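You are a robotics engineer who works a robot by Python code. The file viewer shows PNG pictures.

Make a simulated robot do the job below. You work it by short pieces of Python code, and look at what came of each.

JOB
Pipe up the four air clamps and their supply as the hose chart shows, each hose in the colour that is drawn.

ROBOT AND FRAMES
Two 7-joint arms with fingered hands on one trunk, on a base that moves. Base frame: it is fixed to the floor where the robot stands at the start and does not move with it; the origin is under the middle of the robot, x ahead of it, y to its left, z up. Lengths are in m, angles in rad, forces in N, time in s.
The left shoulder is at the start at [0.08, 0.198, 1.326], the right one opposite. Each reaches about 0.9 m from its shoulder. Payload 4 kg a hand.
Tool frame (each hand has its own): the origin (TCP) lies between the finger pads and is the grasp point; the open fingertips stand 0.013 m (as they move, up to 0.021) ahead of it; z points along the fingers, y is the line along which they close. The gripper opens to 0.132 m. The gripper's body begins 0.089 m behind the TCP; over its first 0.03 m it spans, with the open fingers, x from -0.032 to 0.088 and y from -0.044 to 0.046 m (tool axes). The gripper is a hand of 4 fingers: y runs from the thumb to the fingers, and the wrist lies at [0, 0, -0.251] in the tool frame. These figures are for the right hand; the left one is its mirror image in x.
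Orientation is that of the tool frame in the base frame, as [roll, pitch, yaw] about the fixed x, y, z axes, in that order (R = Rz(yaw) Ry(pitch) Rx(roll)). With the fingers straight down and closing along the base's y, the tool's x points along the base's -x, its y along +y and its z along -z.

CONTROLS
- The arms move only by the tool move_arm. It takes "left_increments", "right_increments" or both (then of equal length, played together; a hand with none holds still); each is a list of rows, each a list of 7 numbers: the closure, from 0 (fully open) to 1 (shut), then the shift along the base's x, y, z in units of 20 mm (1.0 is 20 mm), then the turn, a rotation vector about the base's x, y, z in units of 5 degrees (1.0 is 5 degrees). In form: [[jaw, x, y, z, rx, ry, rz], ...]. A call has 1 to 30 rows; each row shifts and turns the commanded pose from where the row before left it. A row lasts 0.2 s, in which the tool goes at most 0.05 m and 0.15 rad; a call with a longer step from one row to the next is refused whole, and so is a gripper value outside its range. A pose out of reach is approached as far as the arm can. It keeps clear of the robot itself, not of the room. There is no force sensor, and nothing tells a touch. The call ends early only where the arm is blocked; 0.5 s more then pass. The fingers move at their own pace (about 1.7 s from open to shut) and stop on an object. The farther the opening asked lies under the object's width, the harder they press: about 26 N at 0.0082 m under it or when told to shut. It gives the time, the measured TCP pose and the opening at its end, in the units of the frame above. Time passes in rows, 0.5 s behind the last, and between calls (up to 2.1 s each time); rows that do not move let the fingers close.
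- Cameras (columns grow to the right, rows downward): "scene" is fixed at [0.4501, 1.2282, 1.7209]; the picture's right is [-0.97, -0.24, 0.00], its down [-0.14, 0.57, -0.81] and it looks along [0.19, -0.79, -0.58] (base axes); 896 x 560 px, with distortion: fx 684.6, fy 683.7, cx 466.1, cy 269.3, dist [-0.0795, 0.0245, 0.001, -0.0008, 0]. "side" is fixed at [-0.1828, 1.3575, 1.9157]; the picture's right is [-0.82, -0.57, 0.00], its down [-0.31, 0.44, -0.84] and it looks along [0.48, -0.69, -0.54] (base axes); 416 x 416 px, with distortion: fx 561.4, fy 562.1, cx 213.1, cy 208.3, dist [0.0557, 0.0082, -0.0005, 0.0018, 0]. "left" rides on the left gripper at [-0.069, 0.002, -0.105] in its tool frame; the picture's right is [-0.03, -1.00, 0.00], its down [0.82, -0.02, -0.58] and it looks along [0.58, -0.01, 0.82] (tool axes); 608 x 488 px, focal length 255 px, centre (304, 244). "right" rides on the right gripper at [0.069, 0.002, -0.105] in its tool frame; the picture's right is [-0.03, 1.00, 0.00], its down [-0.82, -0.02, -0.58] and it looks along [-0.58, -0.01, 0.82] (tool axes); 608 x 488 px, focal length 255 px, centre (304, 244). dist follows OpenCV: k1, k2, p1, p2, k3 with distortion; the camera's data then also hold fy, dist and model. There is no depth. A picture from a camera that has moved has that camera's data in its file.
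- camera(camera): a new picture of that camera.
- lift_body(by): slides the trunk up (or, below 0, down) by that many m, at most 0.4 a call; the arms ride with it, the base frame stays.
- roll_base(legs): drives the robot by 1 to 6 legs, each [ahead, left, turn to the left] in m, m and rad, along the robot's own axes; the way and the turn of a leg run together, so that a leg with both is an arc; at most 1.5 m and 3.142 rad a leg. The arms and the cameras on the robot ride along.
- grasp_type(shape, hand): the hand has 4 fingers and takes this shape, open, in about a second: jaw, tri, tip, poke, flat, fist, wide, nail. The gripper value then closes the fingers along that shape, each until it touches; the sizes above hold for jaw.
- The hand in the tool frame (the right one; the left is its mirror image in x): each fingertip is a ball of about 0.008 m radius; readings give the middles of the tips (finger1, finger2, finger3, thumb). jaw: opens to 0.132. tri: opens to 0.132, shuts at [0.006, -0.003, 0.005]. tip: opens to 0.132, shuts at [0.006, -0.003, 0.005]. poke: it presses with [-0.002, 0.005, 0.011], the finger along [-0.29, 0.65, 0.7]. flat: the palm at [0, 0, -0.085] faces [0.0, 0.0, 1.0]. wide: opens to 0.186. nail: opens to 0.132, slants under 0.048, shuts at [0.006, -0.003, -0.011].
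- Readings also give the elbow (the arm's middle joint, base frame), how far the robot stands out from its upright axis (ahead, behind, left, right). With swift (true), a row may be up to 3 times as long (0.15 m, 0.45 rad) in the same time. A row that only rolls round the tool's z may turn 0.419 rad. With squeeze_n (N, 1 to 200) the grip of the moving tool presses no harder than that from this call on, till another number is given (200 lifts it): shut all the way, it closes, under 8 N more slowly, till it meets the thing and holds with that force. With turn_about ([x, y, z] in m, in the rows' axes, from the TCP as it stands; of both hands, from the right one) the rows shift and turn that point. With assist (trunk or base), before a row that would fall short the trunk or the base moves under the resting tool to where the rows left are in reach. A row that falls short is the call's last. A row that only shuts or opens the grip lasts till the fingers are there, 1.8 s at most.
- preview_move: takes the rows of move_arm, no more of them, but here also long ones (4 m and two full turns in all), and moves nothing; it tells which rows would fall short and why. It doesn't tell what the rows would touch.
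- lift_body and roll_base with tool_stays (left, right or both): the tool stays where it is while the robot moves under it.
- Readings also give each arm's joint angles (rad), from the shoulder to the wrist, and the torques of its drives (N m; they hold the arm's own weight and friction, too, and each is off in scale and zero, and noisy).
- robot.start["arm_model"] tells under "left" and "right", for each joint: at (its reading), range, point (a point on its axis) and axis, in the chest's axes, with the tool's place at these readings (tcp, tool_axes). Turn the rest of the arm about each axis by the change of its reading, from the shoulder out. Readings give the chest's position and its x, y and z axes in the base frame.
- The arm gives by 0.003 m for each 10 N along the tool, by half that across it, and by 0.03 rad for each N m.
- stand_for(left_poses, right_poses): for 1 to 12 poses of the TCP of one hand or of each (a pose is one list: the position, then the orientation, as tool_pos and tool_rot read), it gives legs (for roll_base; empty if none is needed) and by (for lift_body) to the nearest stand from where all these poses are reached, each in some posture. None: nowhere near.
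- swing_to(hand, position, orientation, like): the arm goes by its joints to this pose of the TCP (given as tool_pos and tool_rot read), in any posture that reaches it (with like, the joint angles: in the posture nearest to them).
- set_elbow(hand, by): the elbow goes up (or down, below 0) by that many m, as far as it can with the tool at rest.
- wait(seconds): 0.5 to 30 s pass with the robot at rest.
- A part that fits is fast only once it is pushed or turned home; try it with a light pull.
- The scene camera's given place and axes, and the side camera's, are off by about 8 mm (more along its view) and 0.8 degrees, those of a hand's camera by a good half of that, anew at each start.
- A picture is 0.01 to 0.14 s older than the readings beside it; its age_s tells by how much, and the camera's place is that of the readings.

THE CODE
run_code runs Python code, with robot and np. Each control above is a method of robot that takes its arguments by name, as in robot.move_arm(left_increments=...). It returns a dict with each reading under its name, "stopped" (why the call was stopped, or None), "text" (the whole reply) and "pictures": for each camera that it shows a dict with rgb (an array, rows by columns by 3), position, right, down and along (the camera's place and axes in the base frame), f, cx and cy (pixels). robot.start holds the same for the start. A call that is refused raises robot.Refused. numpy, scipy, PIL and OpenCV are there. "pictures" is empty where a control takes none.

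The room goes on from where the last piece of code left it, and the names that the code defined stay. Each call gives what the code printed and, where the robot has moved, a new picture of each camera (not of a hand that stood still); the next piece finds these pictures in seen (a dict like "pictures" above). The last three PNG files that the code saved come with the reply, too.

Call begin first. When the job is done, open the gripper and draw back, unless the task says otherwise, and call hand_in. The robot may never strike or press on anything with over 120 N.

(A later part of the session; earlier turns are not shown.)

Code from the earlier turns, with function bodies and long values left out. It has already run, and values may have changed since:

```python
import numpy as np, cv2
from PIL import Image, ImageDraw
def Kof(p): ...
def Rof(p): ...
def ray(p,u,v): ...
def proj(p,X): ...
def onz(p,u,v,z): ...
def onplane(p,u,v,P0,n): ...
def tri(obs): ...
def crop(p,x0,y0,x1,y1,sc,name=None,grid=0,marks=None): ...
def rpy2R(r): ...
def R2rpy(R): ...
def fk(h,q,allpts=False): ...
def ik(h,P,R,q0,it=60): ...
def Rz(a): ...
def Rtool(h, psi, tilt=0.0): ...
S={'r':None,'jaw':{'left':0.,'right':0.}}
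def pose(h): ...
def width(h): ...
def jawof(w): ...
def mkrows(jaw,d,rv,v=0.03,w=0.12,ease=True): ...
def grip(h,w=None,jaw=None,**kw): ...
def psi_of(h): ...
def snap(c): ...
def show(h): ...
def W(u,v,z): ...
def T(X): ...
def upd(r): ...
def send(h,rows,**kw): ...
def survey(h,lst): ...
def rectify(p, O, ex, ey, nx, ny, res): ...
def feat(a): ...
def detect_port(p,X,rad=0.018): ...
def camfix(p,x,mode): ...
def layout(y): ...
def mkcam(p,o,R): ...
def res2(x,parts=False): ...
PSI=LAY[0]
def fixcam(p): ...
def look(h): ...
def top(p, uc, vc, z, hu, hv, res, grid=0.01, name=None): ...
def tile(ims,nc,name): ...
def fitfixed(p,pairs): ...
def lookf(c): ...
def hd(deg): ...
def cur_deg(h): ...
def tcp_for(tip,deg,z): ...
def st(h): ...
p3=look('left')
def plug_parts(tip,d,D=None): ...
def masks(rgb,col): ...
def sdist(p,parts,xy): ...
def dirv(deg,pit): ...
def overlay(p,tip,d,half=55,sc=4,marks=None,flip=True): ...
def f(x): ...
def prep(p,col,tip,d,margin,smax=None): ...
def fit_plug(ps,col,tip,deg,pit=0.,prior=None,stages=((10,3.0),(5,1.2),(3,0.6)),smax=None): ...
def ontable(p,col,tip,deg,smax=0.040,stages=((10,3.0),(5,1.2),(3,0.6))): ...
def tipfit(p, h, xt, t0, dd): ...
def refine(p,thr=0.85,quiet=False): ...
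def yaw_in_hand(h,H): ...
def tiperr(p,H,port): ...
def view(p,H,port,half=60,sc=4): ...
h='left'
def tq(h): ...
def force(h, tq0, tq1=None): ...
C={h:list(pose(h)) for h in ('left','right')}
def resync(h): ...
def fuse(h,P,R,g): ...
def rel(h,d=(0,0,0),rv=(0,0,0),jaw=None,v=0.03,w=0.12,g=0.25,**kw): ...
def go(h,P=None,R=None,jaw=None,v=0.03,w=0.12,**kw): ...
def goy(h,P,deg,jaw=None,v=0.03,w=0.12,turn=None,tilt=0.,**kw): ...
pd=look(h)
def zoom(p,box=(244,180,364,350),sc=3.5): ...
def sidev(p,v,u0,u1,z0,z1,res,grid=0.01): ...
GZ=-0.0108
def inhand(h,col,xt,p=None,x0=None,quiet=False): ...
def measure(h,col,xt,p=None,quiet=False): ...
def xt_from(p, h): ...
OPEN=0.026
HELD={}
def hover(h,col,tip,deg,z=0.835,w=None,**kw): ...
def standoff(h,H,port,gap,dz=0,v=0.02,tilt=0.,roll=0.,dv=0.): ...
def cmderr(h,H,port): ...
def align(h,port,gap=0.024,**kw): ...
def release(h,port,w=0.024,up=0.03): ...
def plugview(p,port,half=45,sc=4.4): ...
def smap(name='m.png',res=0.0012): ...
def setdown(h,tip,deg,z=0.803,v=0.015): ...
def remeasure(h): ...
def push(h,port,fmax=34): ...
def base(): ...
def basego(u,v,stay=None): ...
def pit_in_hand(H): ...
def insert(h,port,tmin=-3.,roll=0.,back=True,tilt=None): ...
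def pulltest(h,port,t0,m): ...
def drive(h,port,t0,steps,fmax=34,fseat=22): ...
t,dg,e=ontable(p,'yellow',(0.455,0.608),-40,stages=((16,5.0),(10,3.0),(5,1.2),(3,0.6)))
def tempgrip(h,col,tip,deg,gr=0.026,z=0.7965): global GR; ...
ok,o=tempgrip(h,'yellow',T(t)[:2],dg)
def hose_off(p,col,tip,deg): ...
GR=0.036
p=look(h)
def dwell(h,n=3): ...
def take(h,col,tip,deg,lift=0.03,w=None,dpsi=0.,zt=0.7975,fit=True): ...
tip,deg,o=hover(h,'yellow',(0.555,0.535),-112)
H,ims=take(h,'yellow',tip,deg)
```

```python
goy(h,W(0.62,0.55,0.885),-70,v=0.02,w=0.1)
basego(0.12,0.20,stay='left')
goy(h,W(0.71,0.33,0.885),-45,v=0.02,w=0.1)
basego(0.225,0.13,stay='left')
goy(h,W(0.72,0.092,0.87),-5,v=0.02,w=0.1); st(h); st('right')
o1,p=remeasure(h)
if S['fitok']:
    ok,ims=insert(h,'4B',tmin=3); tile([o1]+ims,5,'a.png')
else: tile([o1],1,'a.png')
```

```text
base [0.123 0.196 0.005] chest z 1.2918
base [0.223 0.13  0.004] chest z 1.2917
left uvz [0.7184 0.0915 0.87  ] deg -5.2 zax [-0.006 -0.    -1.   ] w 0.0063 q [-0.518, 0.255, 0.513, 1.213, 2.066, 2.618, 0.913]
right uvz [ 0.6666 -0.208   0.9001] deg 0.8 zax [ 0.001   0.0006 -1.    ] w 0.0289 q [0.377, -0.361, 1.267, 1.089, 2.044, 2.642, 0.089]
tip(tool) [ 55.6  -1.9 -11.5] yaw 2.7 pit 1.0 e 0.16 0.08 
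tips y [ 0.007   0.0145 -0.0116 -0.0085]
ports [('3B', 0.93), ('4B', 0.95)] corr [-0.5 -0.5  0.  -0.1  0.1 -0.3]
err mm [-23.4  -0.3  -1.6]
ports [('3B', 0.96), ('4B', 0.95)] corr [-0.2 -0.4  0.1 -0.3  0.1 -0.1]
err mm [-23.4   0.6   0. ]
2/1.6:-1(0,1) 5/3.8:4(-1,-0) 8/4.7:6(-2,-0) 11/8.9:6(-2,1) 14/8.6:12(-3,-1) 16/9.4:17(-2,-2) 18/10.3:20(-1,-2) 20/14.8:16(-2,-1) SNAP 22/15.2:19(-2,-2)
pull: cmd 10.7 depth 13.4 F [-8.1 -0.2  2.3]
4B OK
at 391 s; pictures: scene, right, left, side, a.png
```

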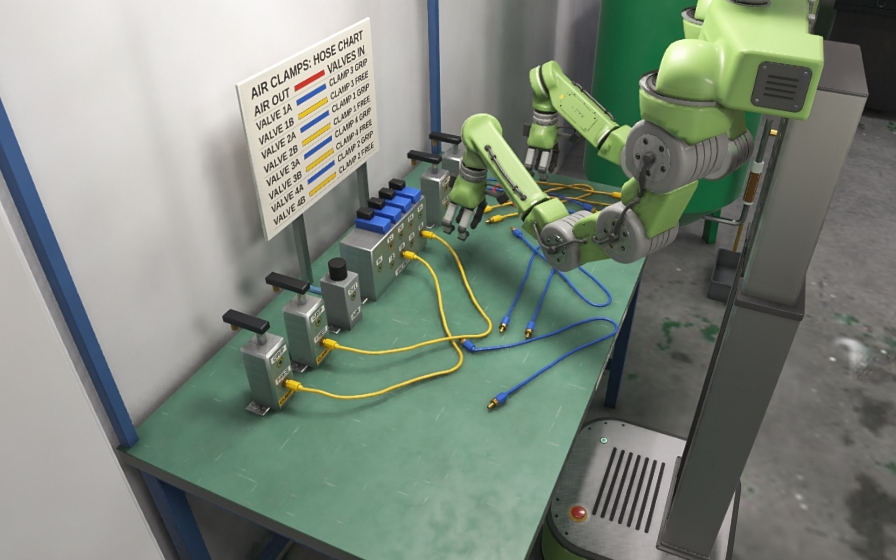

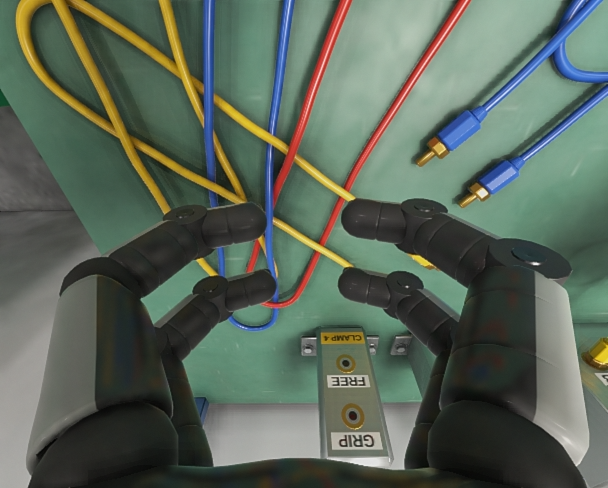

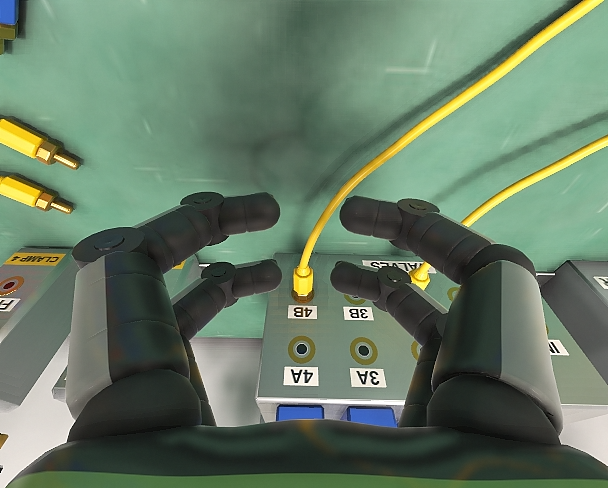

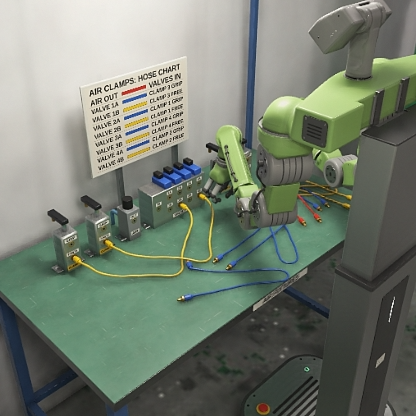

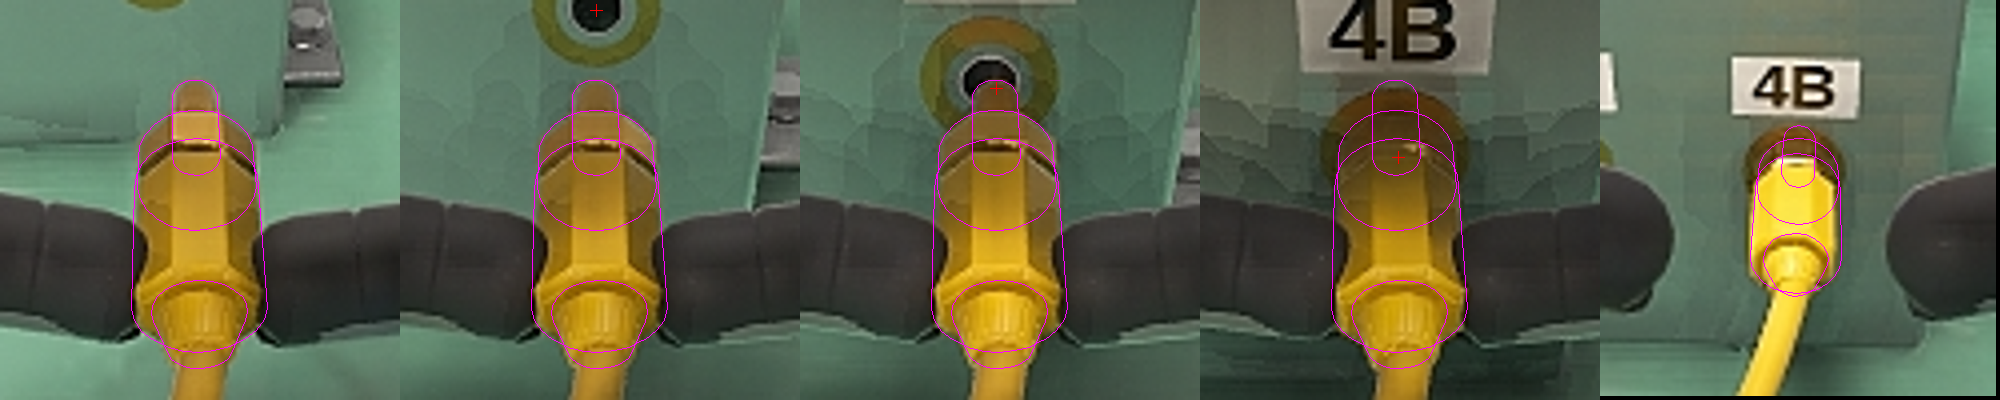

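```python
def fingerplane(p,h,x,gz,name=None):
    P,R=p['tool']; res=0.0002
    a=rectify(p,P+R@np.array([x,-0.07,-0.06]),R[:,1],R[:,2],700,450,res); im=Image.fromarray(a); d=ImageDraw.Draw(im)
    for y in np.arange(-0.06,0.061,0.01):
        d.text(((y+0.07)/res-8,2),'%.0f'%(y*1000),fill=(255,0,255))
        for z in np.arange(-0.05,0.03,0.01):
            X=(y+0.07)/res;Y=(z+0.06)/res; d.line([(X-2,Y),(X+2,Y)],fill=(255,0,255)); d.line([(X,Y-2),(X,Y+2)],fill=(255,0,255))
    for y in (-0.047,0,0.047):
        X=(y+0.07)/res;Y=(gz+0.06)/res; r=0.0085/res; d.ellipse([X-r,Y-r,X+r,Y+r],outline=(255,0,0))
    return im
tile([fingerplane(pd,'left',-0.018,GZ),fingerplane(pd,'left',0.018,GZ),fingerplane(p3,'left',-0.018,0.007),fingerplane(p3,'left',0.018,0.007)],2,'a.png')
```

```text
at 391 s; pictures: a.png
```

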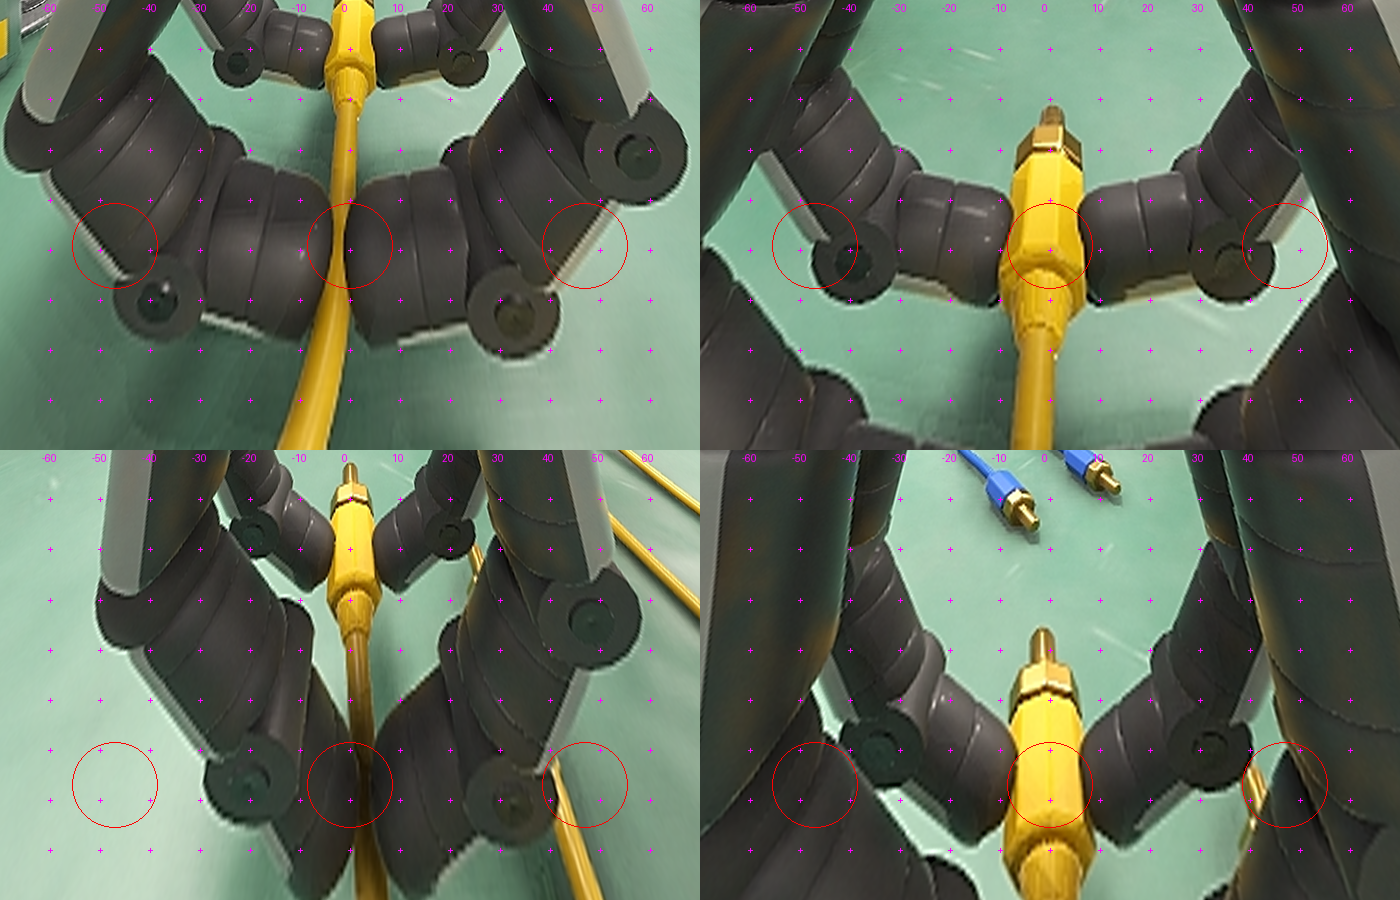

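```python
goy('left',W(0.74,0.25,0.91),0); goy('left',W(0.70,0.45,0.92),0)
basego(0.22,0.19)
h='right'; GR=0.036
goy(h,tcp_for((0.7645,-0.0765),52,0.88),52,jaw=jawof(OPEN))
tip,deg,o=hover(h,'yellow',(0.7645,-0.0765),52); st(h)
H,ims=take(h,'yellow',tip,deg,lift=0.02); tile([o]+ims,4,'a.png')
```

```text
base [0.22  0.191 0.01 ] chest z 1.3061
(pose off by [-0.  -4.9 -0.7] mm)
plug [ 0.7643 -0.0771  0.808 ] deg 50.3 e 0.16
right uvz [ 0.7299 -0.1184  0.8335] deg 51.6 zax [-0.0014 -0.0027 -1.    ] w 0.0259 q [0.258, -0.063, 0.888, 0.998, 2.299, 2.299, -0.421]
plug [ 0.7646 -0.0767  0.808 ] deg 50.5 e 0.19
down: cmd z 0.7955 meas 0.7967 F [ 0.5  0.1 -2.9] 
xt 0.0551
tip(tool) [-55.1   1.4 -10.8] yaw 1.1 pit -0.1 e 0.11 0.10 
tips y [ 0.0074  0.0133 -0.0131 -0.0102]
at 408 s; pictures: scene, right, left, side, a.png
```

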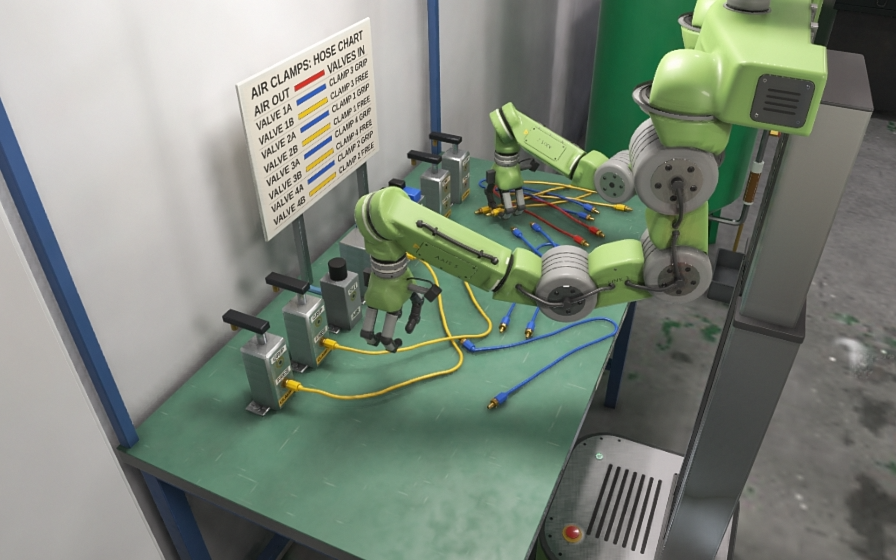

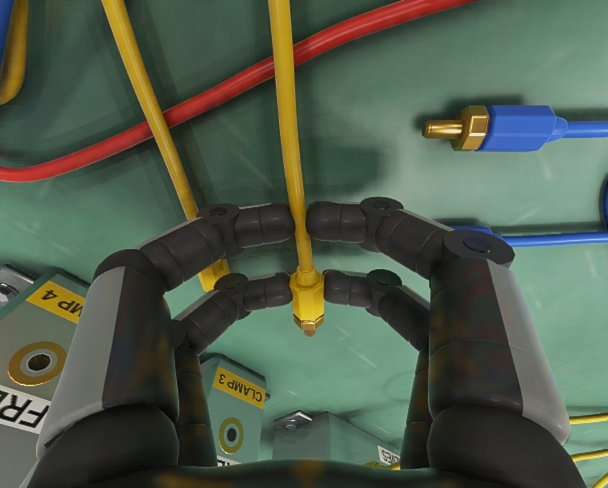

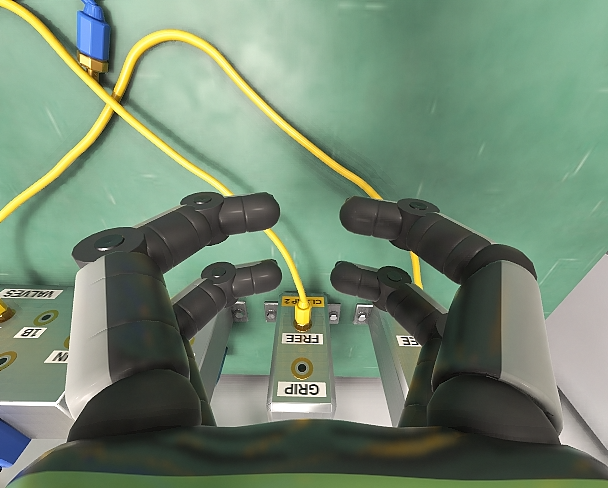

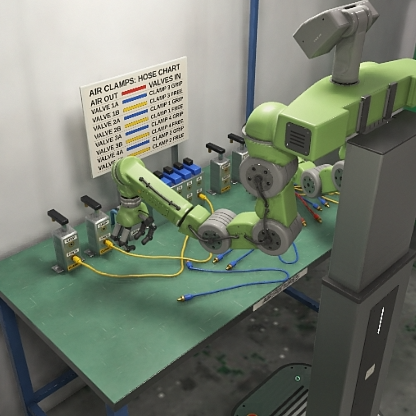

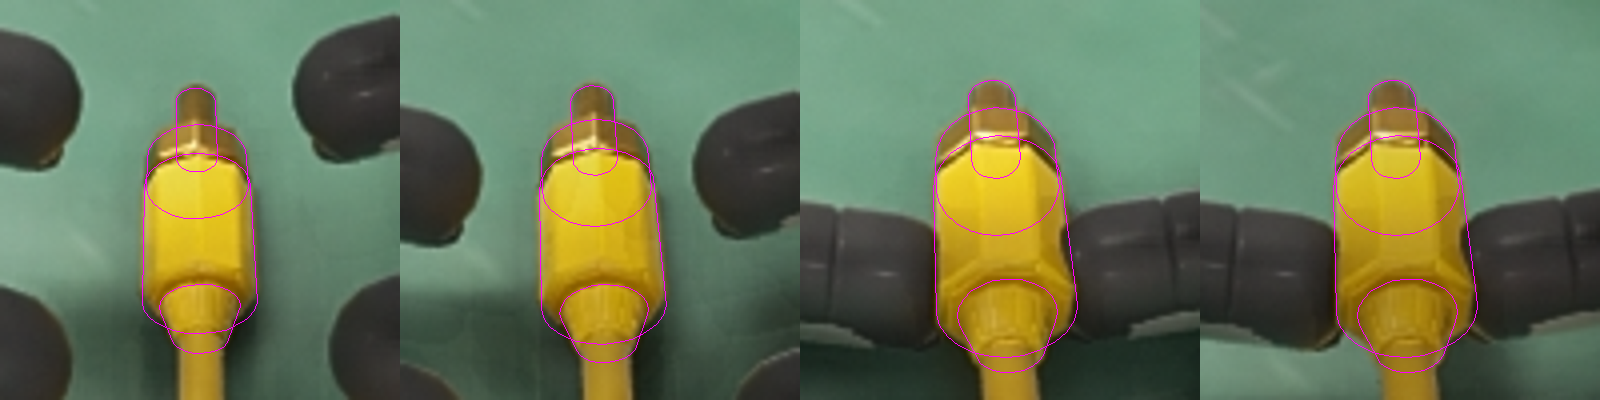

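```python
def tangle(half=None):
    s=lookf('scene'); return crop(s,440,150,660,300,3)
ims=[]
goy(h,W(0.745,-0.03,0.85),65,v=0.01,w=0.08); ims.append(tangle())
goy(h,W(0.735,0.10,0.875),65,v=0.012); ims.append(tangle())
goy(h,W(0.73,0.22,0.875),50,v=0.012); ims.append(tangle())
o1,p=remeasure(h); ims.append(o1); tile(ims,2,'a.png')
```

```text
tip(tool) [-55.1   1.2 -10.7] yaw 0.6 pit -0.1 e 0.16 0.10 
tips y [ 0.0074  0.0133 -0.0131 -0.0097]
at 417 s; pictures: scene, right, side, a.png
```

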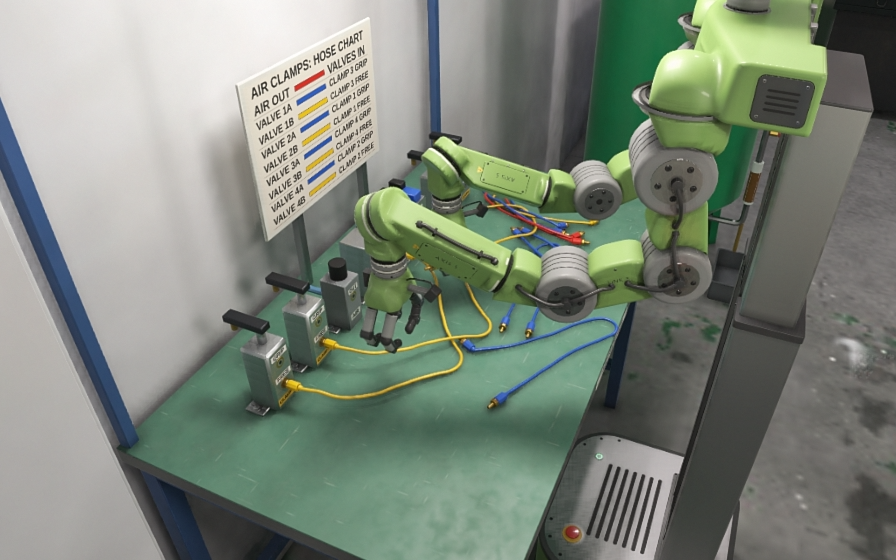

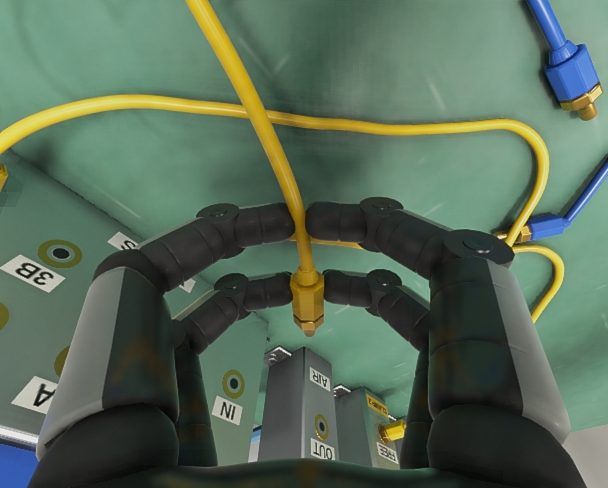

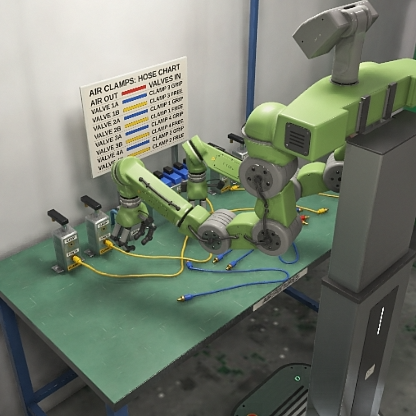

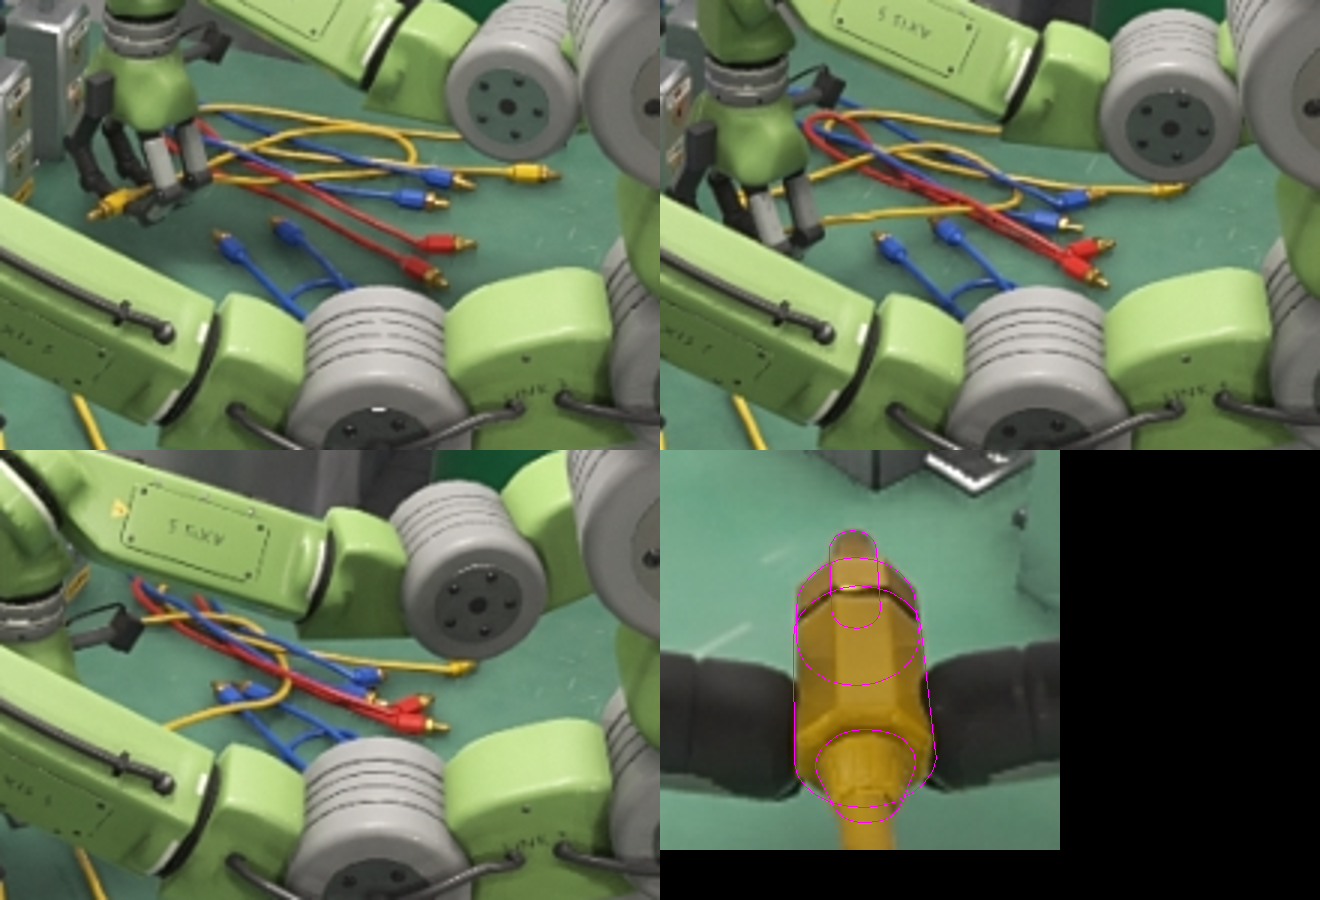

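```python
goy(h,W(0.73,0.233,0.87),0,v=0.015,w=0.1); o1,p=remeasure(h)
if S['fitok']:
    ok,ims=insert(h,'1B',tmin=3,roll=-8); tile([o1]+ims,5,'a.png')
else: tile([o1],1,'a.png')
```

```text
tip(tool) [-55.1   1.1 -10.8] yaw 0.2 pit -0.0 e 0.14 0.10 
tips y [ 0.0074  0.0133 -0.0131 -0.0097]
ports [('1B', 0.96)] corr [ 0.1 -0.2  0.2 -0.1 -0.2 -0.1]
err mm [-24.8  -1.3   0.2]
ports [('1B', 0.96)] corr [-0.2 -0.1 -0.3  0.   0.2 -0.1]
err mm [-26.    0.2   0.2]
2/2.5:1(1,-1) 5/4.6:5(1,-1) 8/6.0:7(0,-2) 11/9.0:7(-0,-0) 14/10.0:12(-0,-2) 16/10.7:16(0,-3) 18/12.1:19(2,-2) 20/12.0:22(1,-2) 22/15.7:18(3,-2) SNAP 24/15.8:20(0,1)
pull: cmd 11.3 depth 14.4 F [-6.1 -0.9  4.5]
1B OK
at 435 s; pictures: scene, right, side, a.png
```

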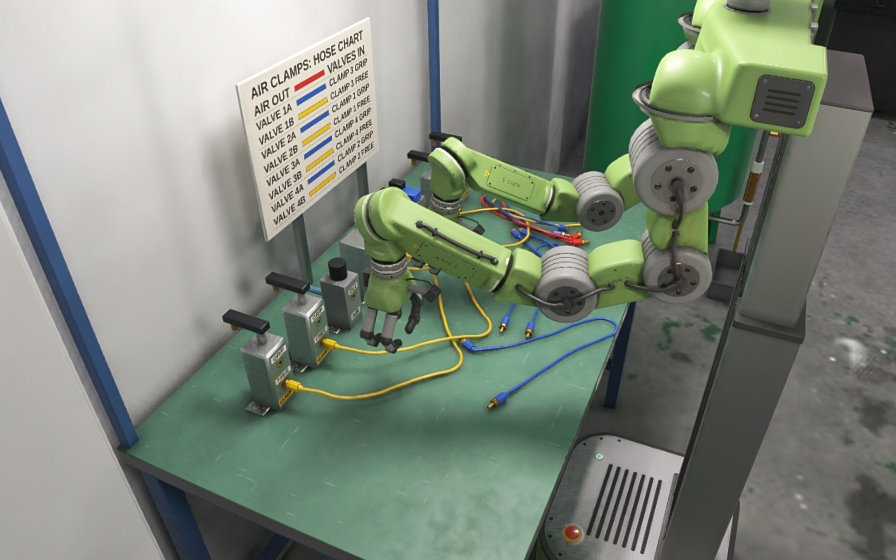

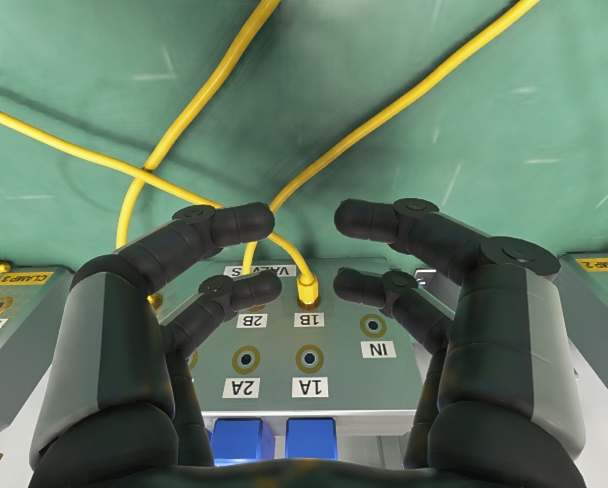

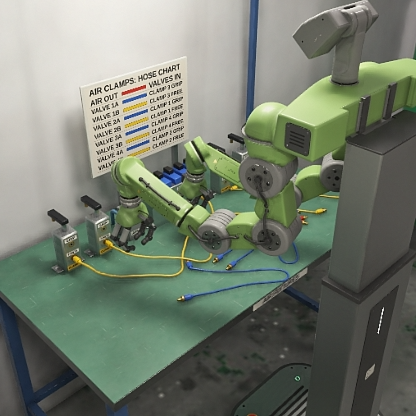

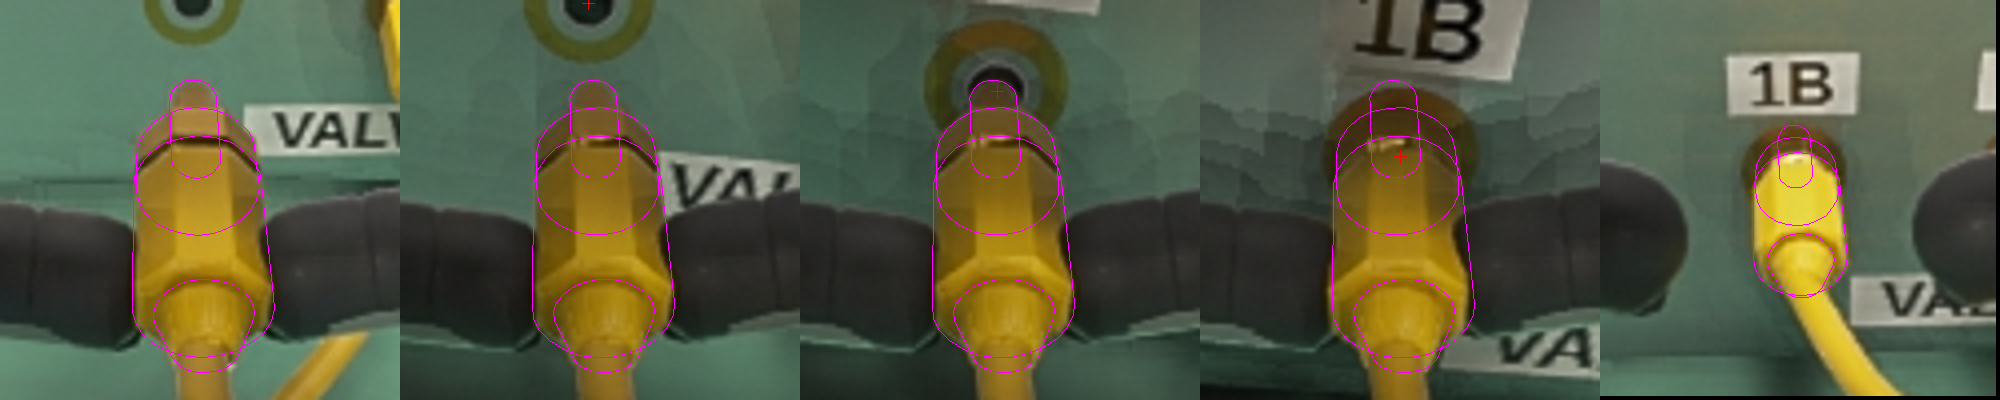

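```python
goy(h,W(0.74,0.1,0.92),0); goy(h,W(0.72,-0.14,0.94),0,jaw=0); p=look(h)
top(p,0.70,-0.14,0.808,0.17,0.2,0.00036,0.02,'a.png')
```

```text
at 439 s; pictures: scene, right, side, a.png
```

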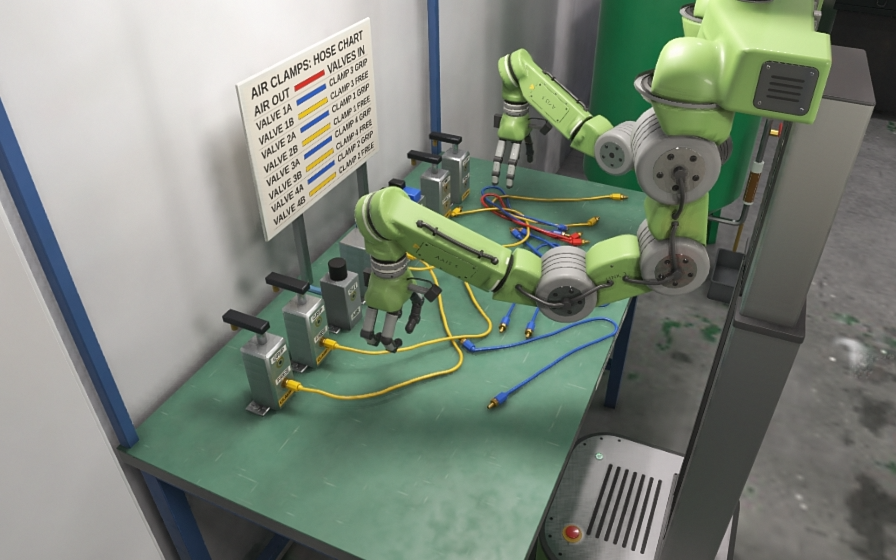

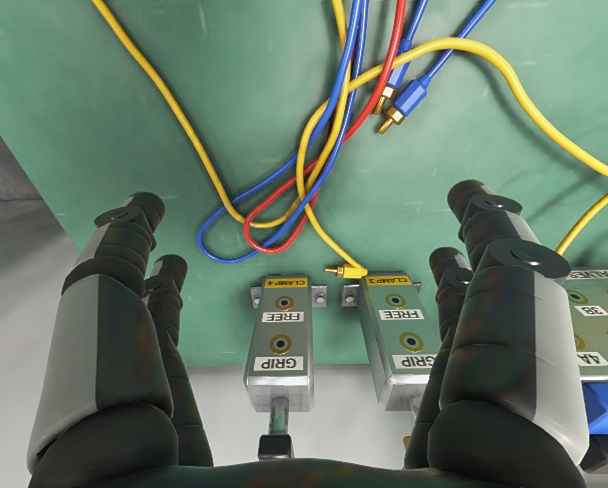

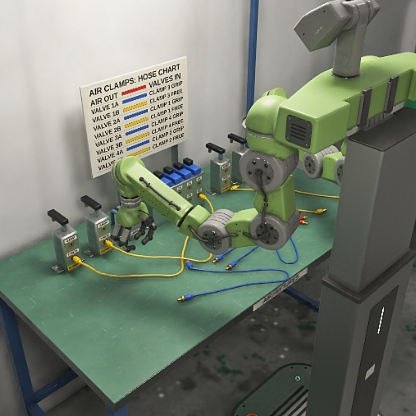

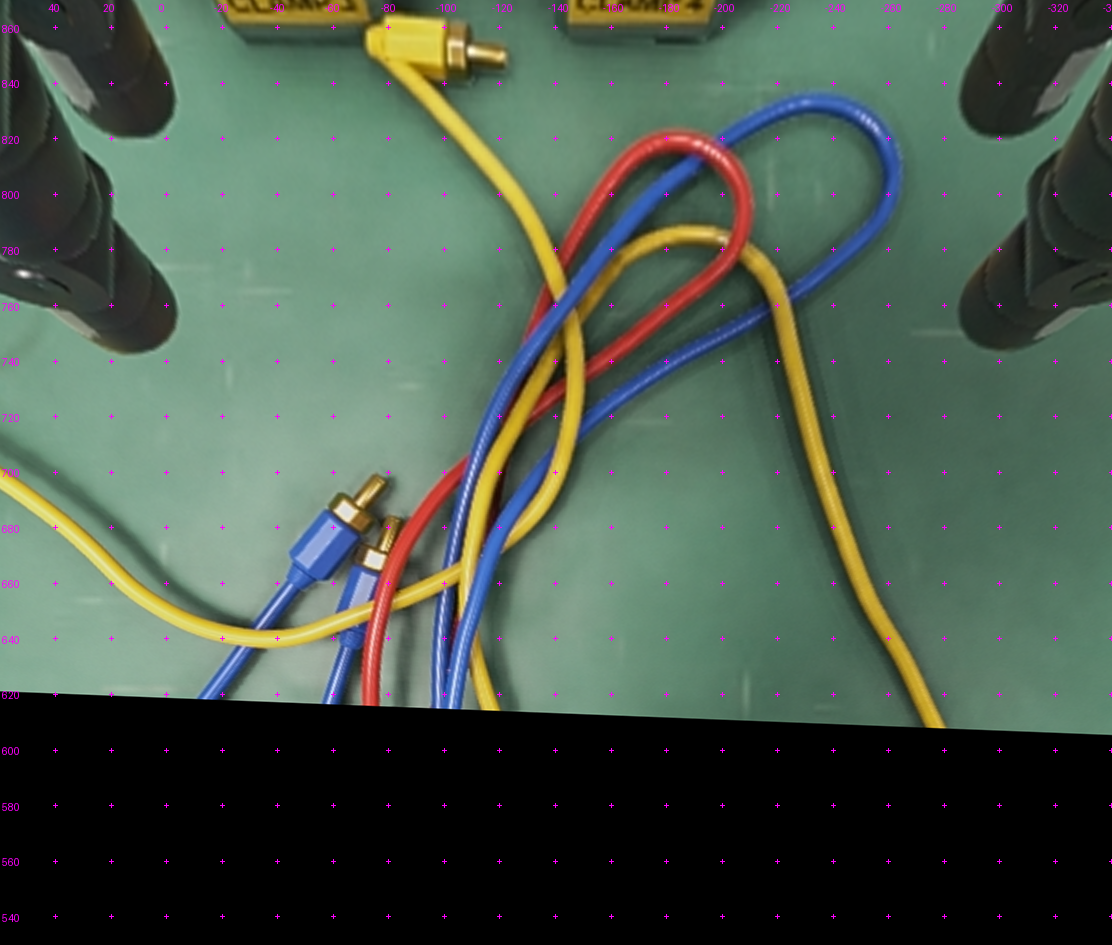

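```python
goy(h,W(0.60,-0.12,0.93),0); p=look(h); st(h)
top(p,0.62,-0.10,0.808,0.17,0.26,0.00042,0.02,'a.png')
```

```text
right uvz [ 0.6012 -0.1189  0.9324] deg 0.0 zax [ 0.002   0.0046 -1.    ] w 0.1319 q [0.368, -0.7, 1.429, 1.318, 1.913, 2.798, -0.026]
at 441 s; pictures: scene, right, side, a.png
```

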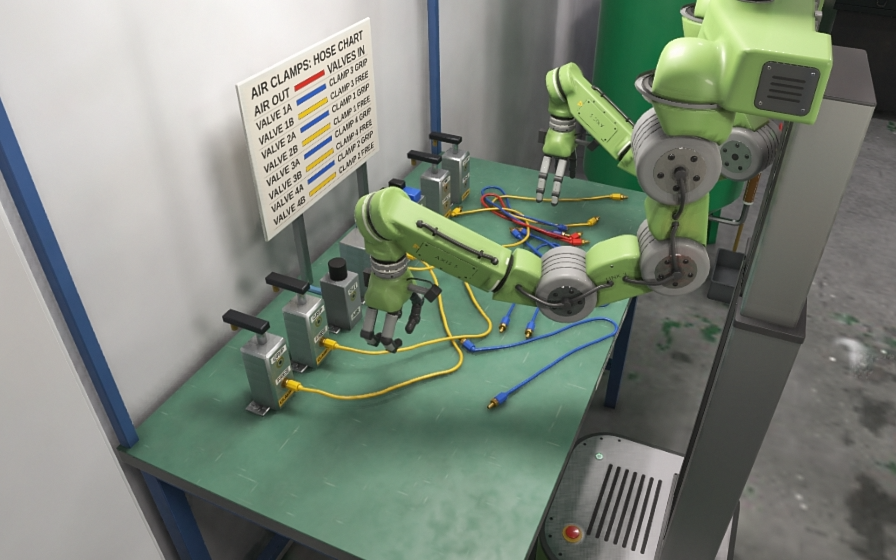

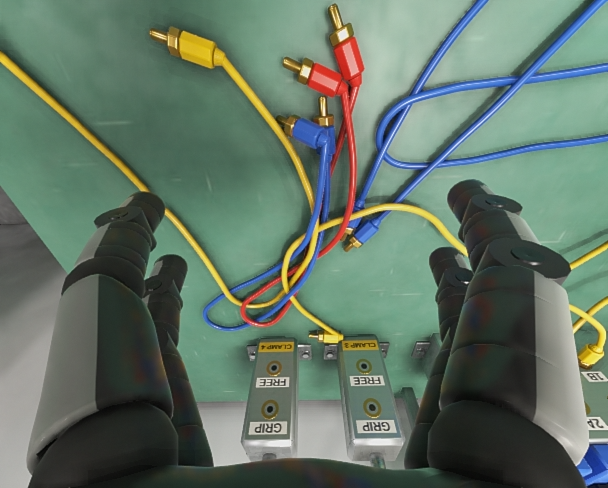

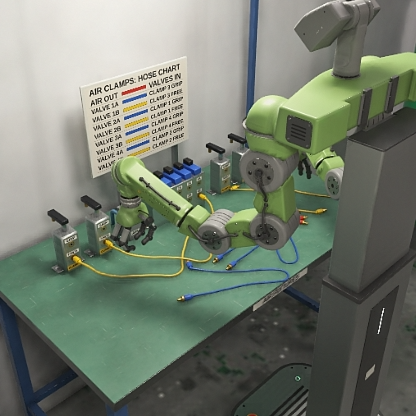

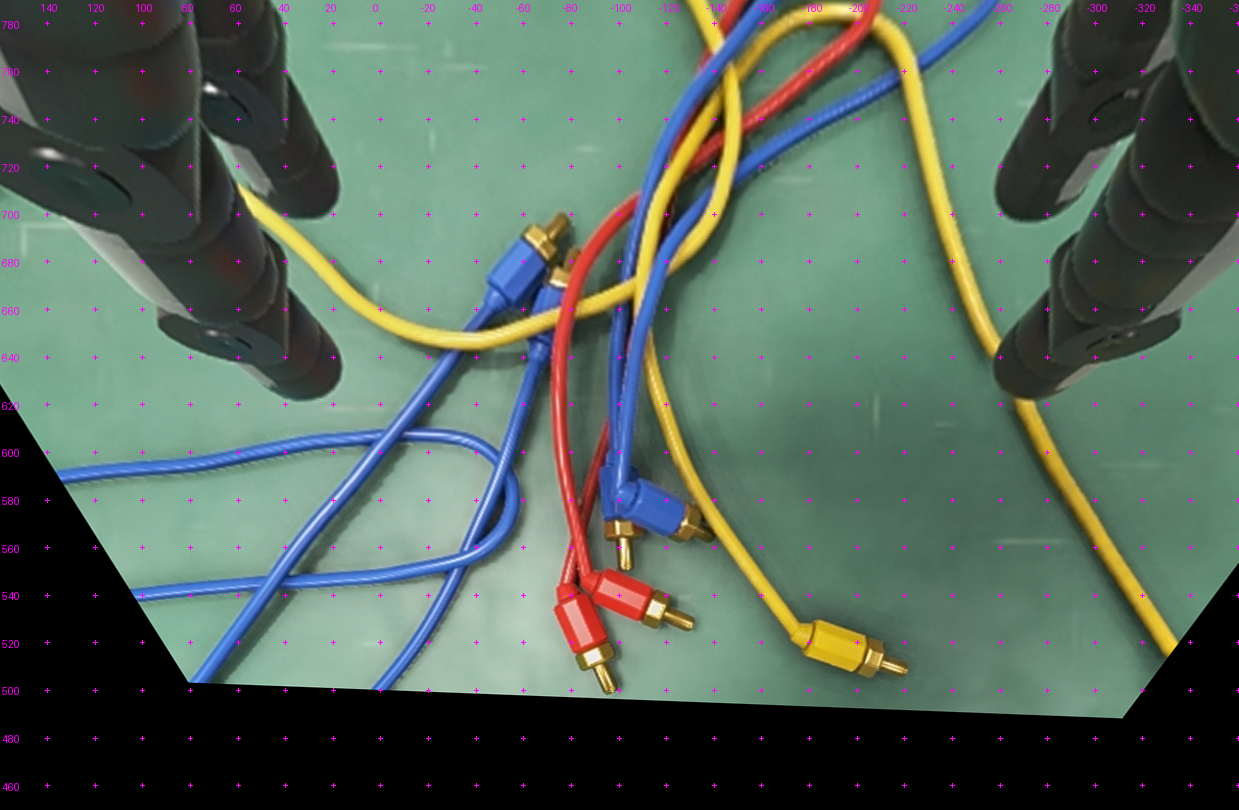

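```python
basego(0.15,0.15)
goy('right',W(0.62,-0.096,0.86),0,jaw=jawof(0.046)); pr=look('right')
goy('left',W(0.68,0.25,0.90),-60,jaw=jawof(0.045)); goy('left',W(0.705,0.062,0.87),-130); pl=look('left'); st('left'); st('right')
tile([top(pr,0.64,-0.09,0.808,0.08,0.08,0.0003,0.02),top(pl,0.69,0.04,0.82,0.08,0.08,0.0003,0.02),top(p,0.69,0.04,0.82,0.08,0.08,0.0003,0.02)],3,'a.png')
```

```text
base [0.148 0.151 0.007] chest z 1.3048
left uvz [0.7055 0.0635 0.8686] deg -130.0 zax [-0.002   0.0017 -1.    ] w 0.0435 q [-0.543, 0.504, 0.611, 0.597, 2.416, 2.115, -0.89]
right uvz [ 0.6216 -0.0967  0.8581] deg 0.1 zax [-0.002   0.0036 -1.    ] w 0.0474 q [0.131, -0.182, 0.815, 1.34, 2.079, 2.601, 0.382]
at 451 s; pictures: scene, right, left, side, a.png
```

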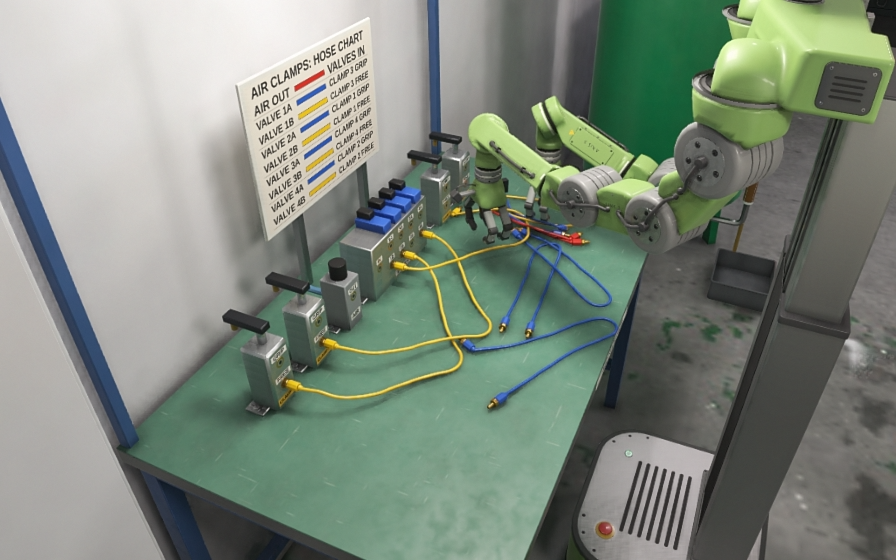

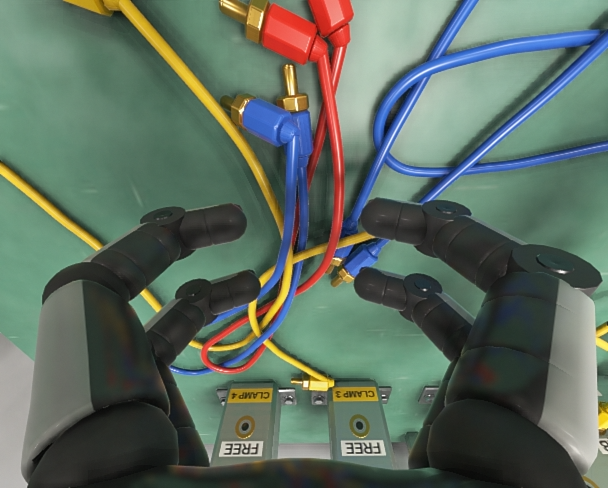

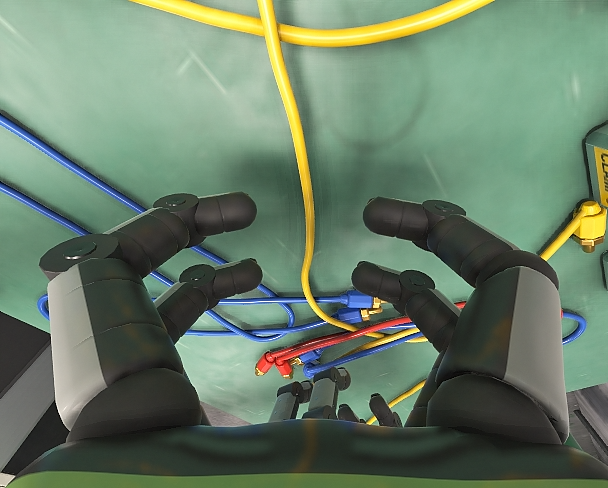

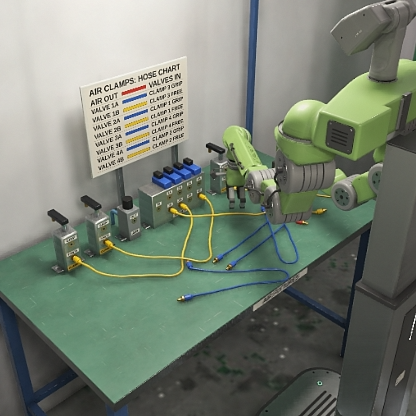

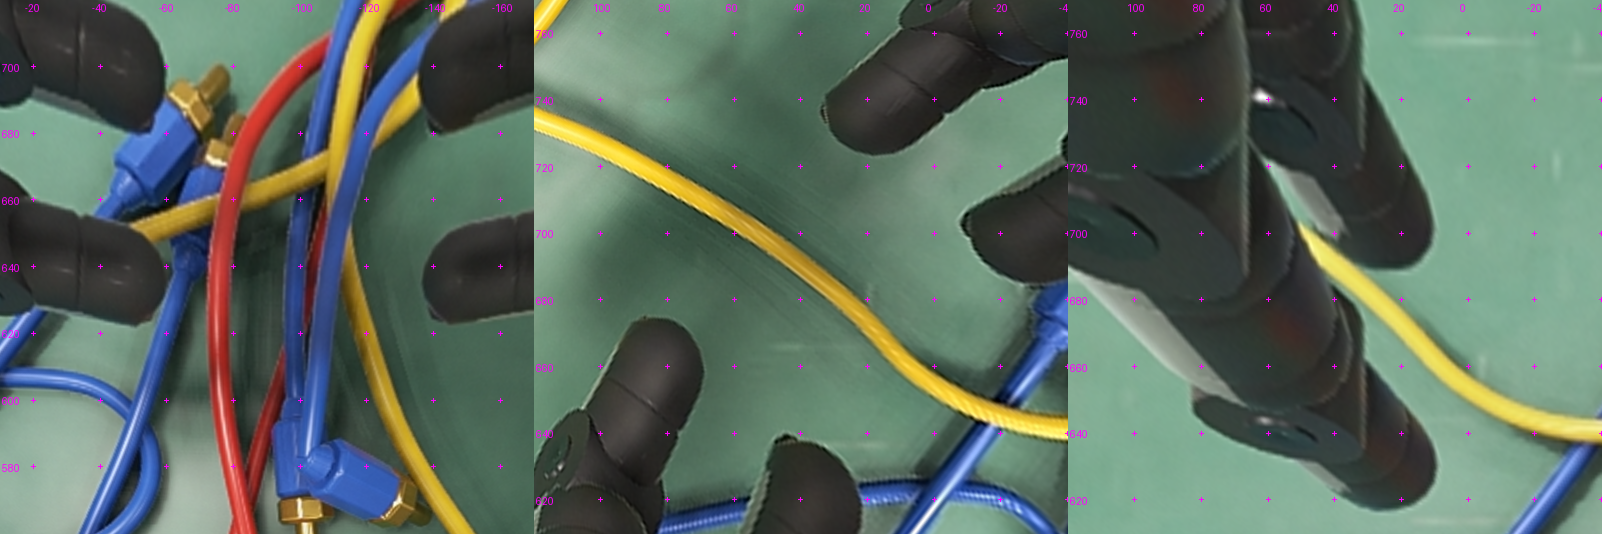

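```python
def pair_pose(h,pt,deg,tilt=0.,pair='front'):
    sg=(1 if h=='left' else -1)*(1 if pair=='front' else -1)
    R=Rtool(h,PSI+np.radians(deg),np.radians(tilt)); return W(*pt)-R@np.array([sg*0.018,0,GZ]),R
P,R=pair_pose('right',(0.621,-0.097,0.86),0,-20); go('right',P,R); 
P,R=pair_pose('right',(0.621,-0.097,0.825),0,-20); go('right',P,R,v=0.01); t0=tq('right')
for z in (0.817,0.813,0.811):
    go('right',pair_pose('right',(0.621,-0.097,z),0,-20)[0],g=0); F=force('right',t0); print(z,F.round(1))
    if F[2]<-3: break
grip('right',jaw=1.0,squeeze_n=12); dwell('right',3); print(np.array(S['r']['right_fingertips'])[:,1]); a=look('right')
goy('left',W(0.703,0.058,0.809),-124,v=0.012); grip('left',jaw=1.0,squeeze_n=12); dwell('left',3); print(np.array(S['r']['left_fingertips'])[:,1]); b=look('left')
tile([Image.fromarray(q['rgb']).rotate(180) for q in (a,b)],2,'a.png')
```

```text
0.817 [ 1.  -0.2 -1.3]
0.813 [ 1.4 -0.5 -3.8]
[ 0.0087  0.0165 -0.0038 -0.0013]
[ 0.0024  0.0081 -0.0077 -0.005 ]
at 464 s; pictures: scene, right, left, side, a.png
```

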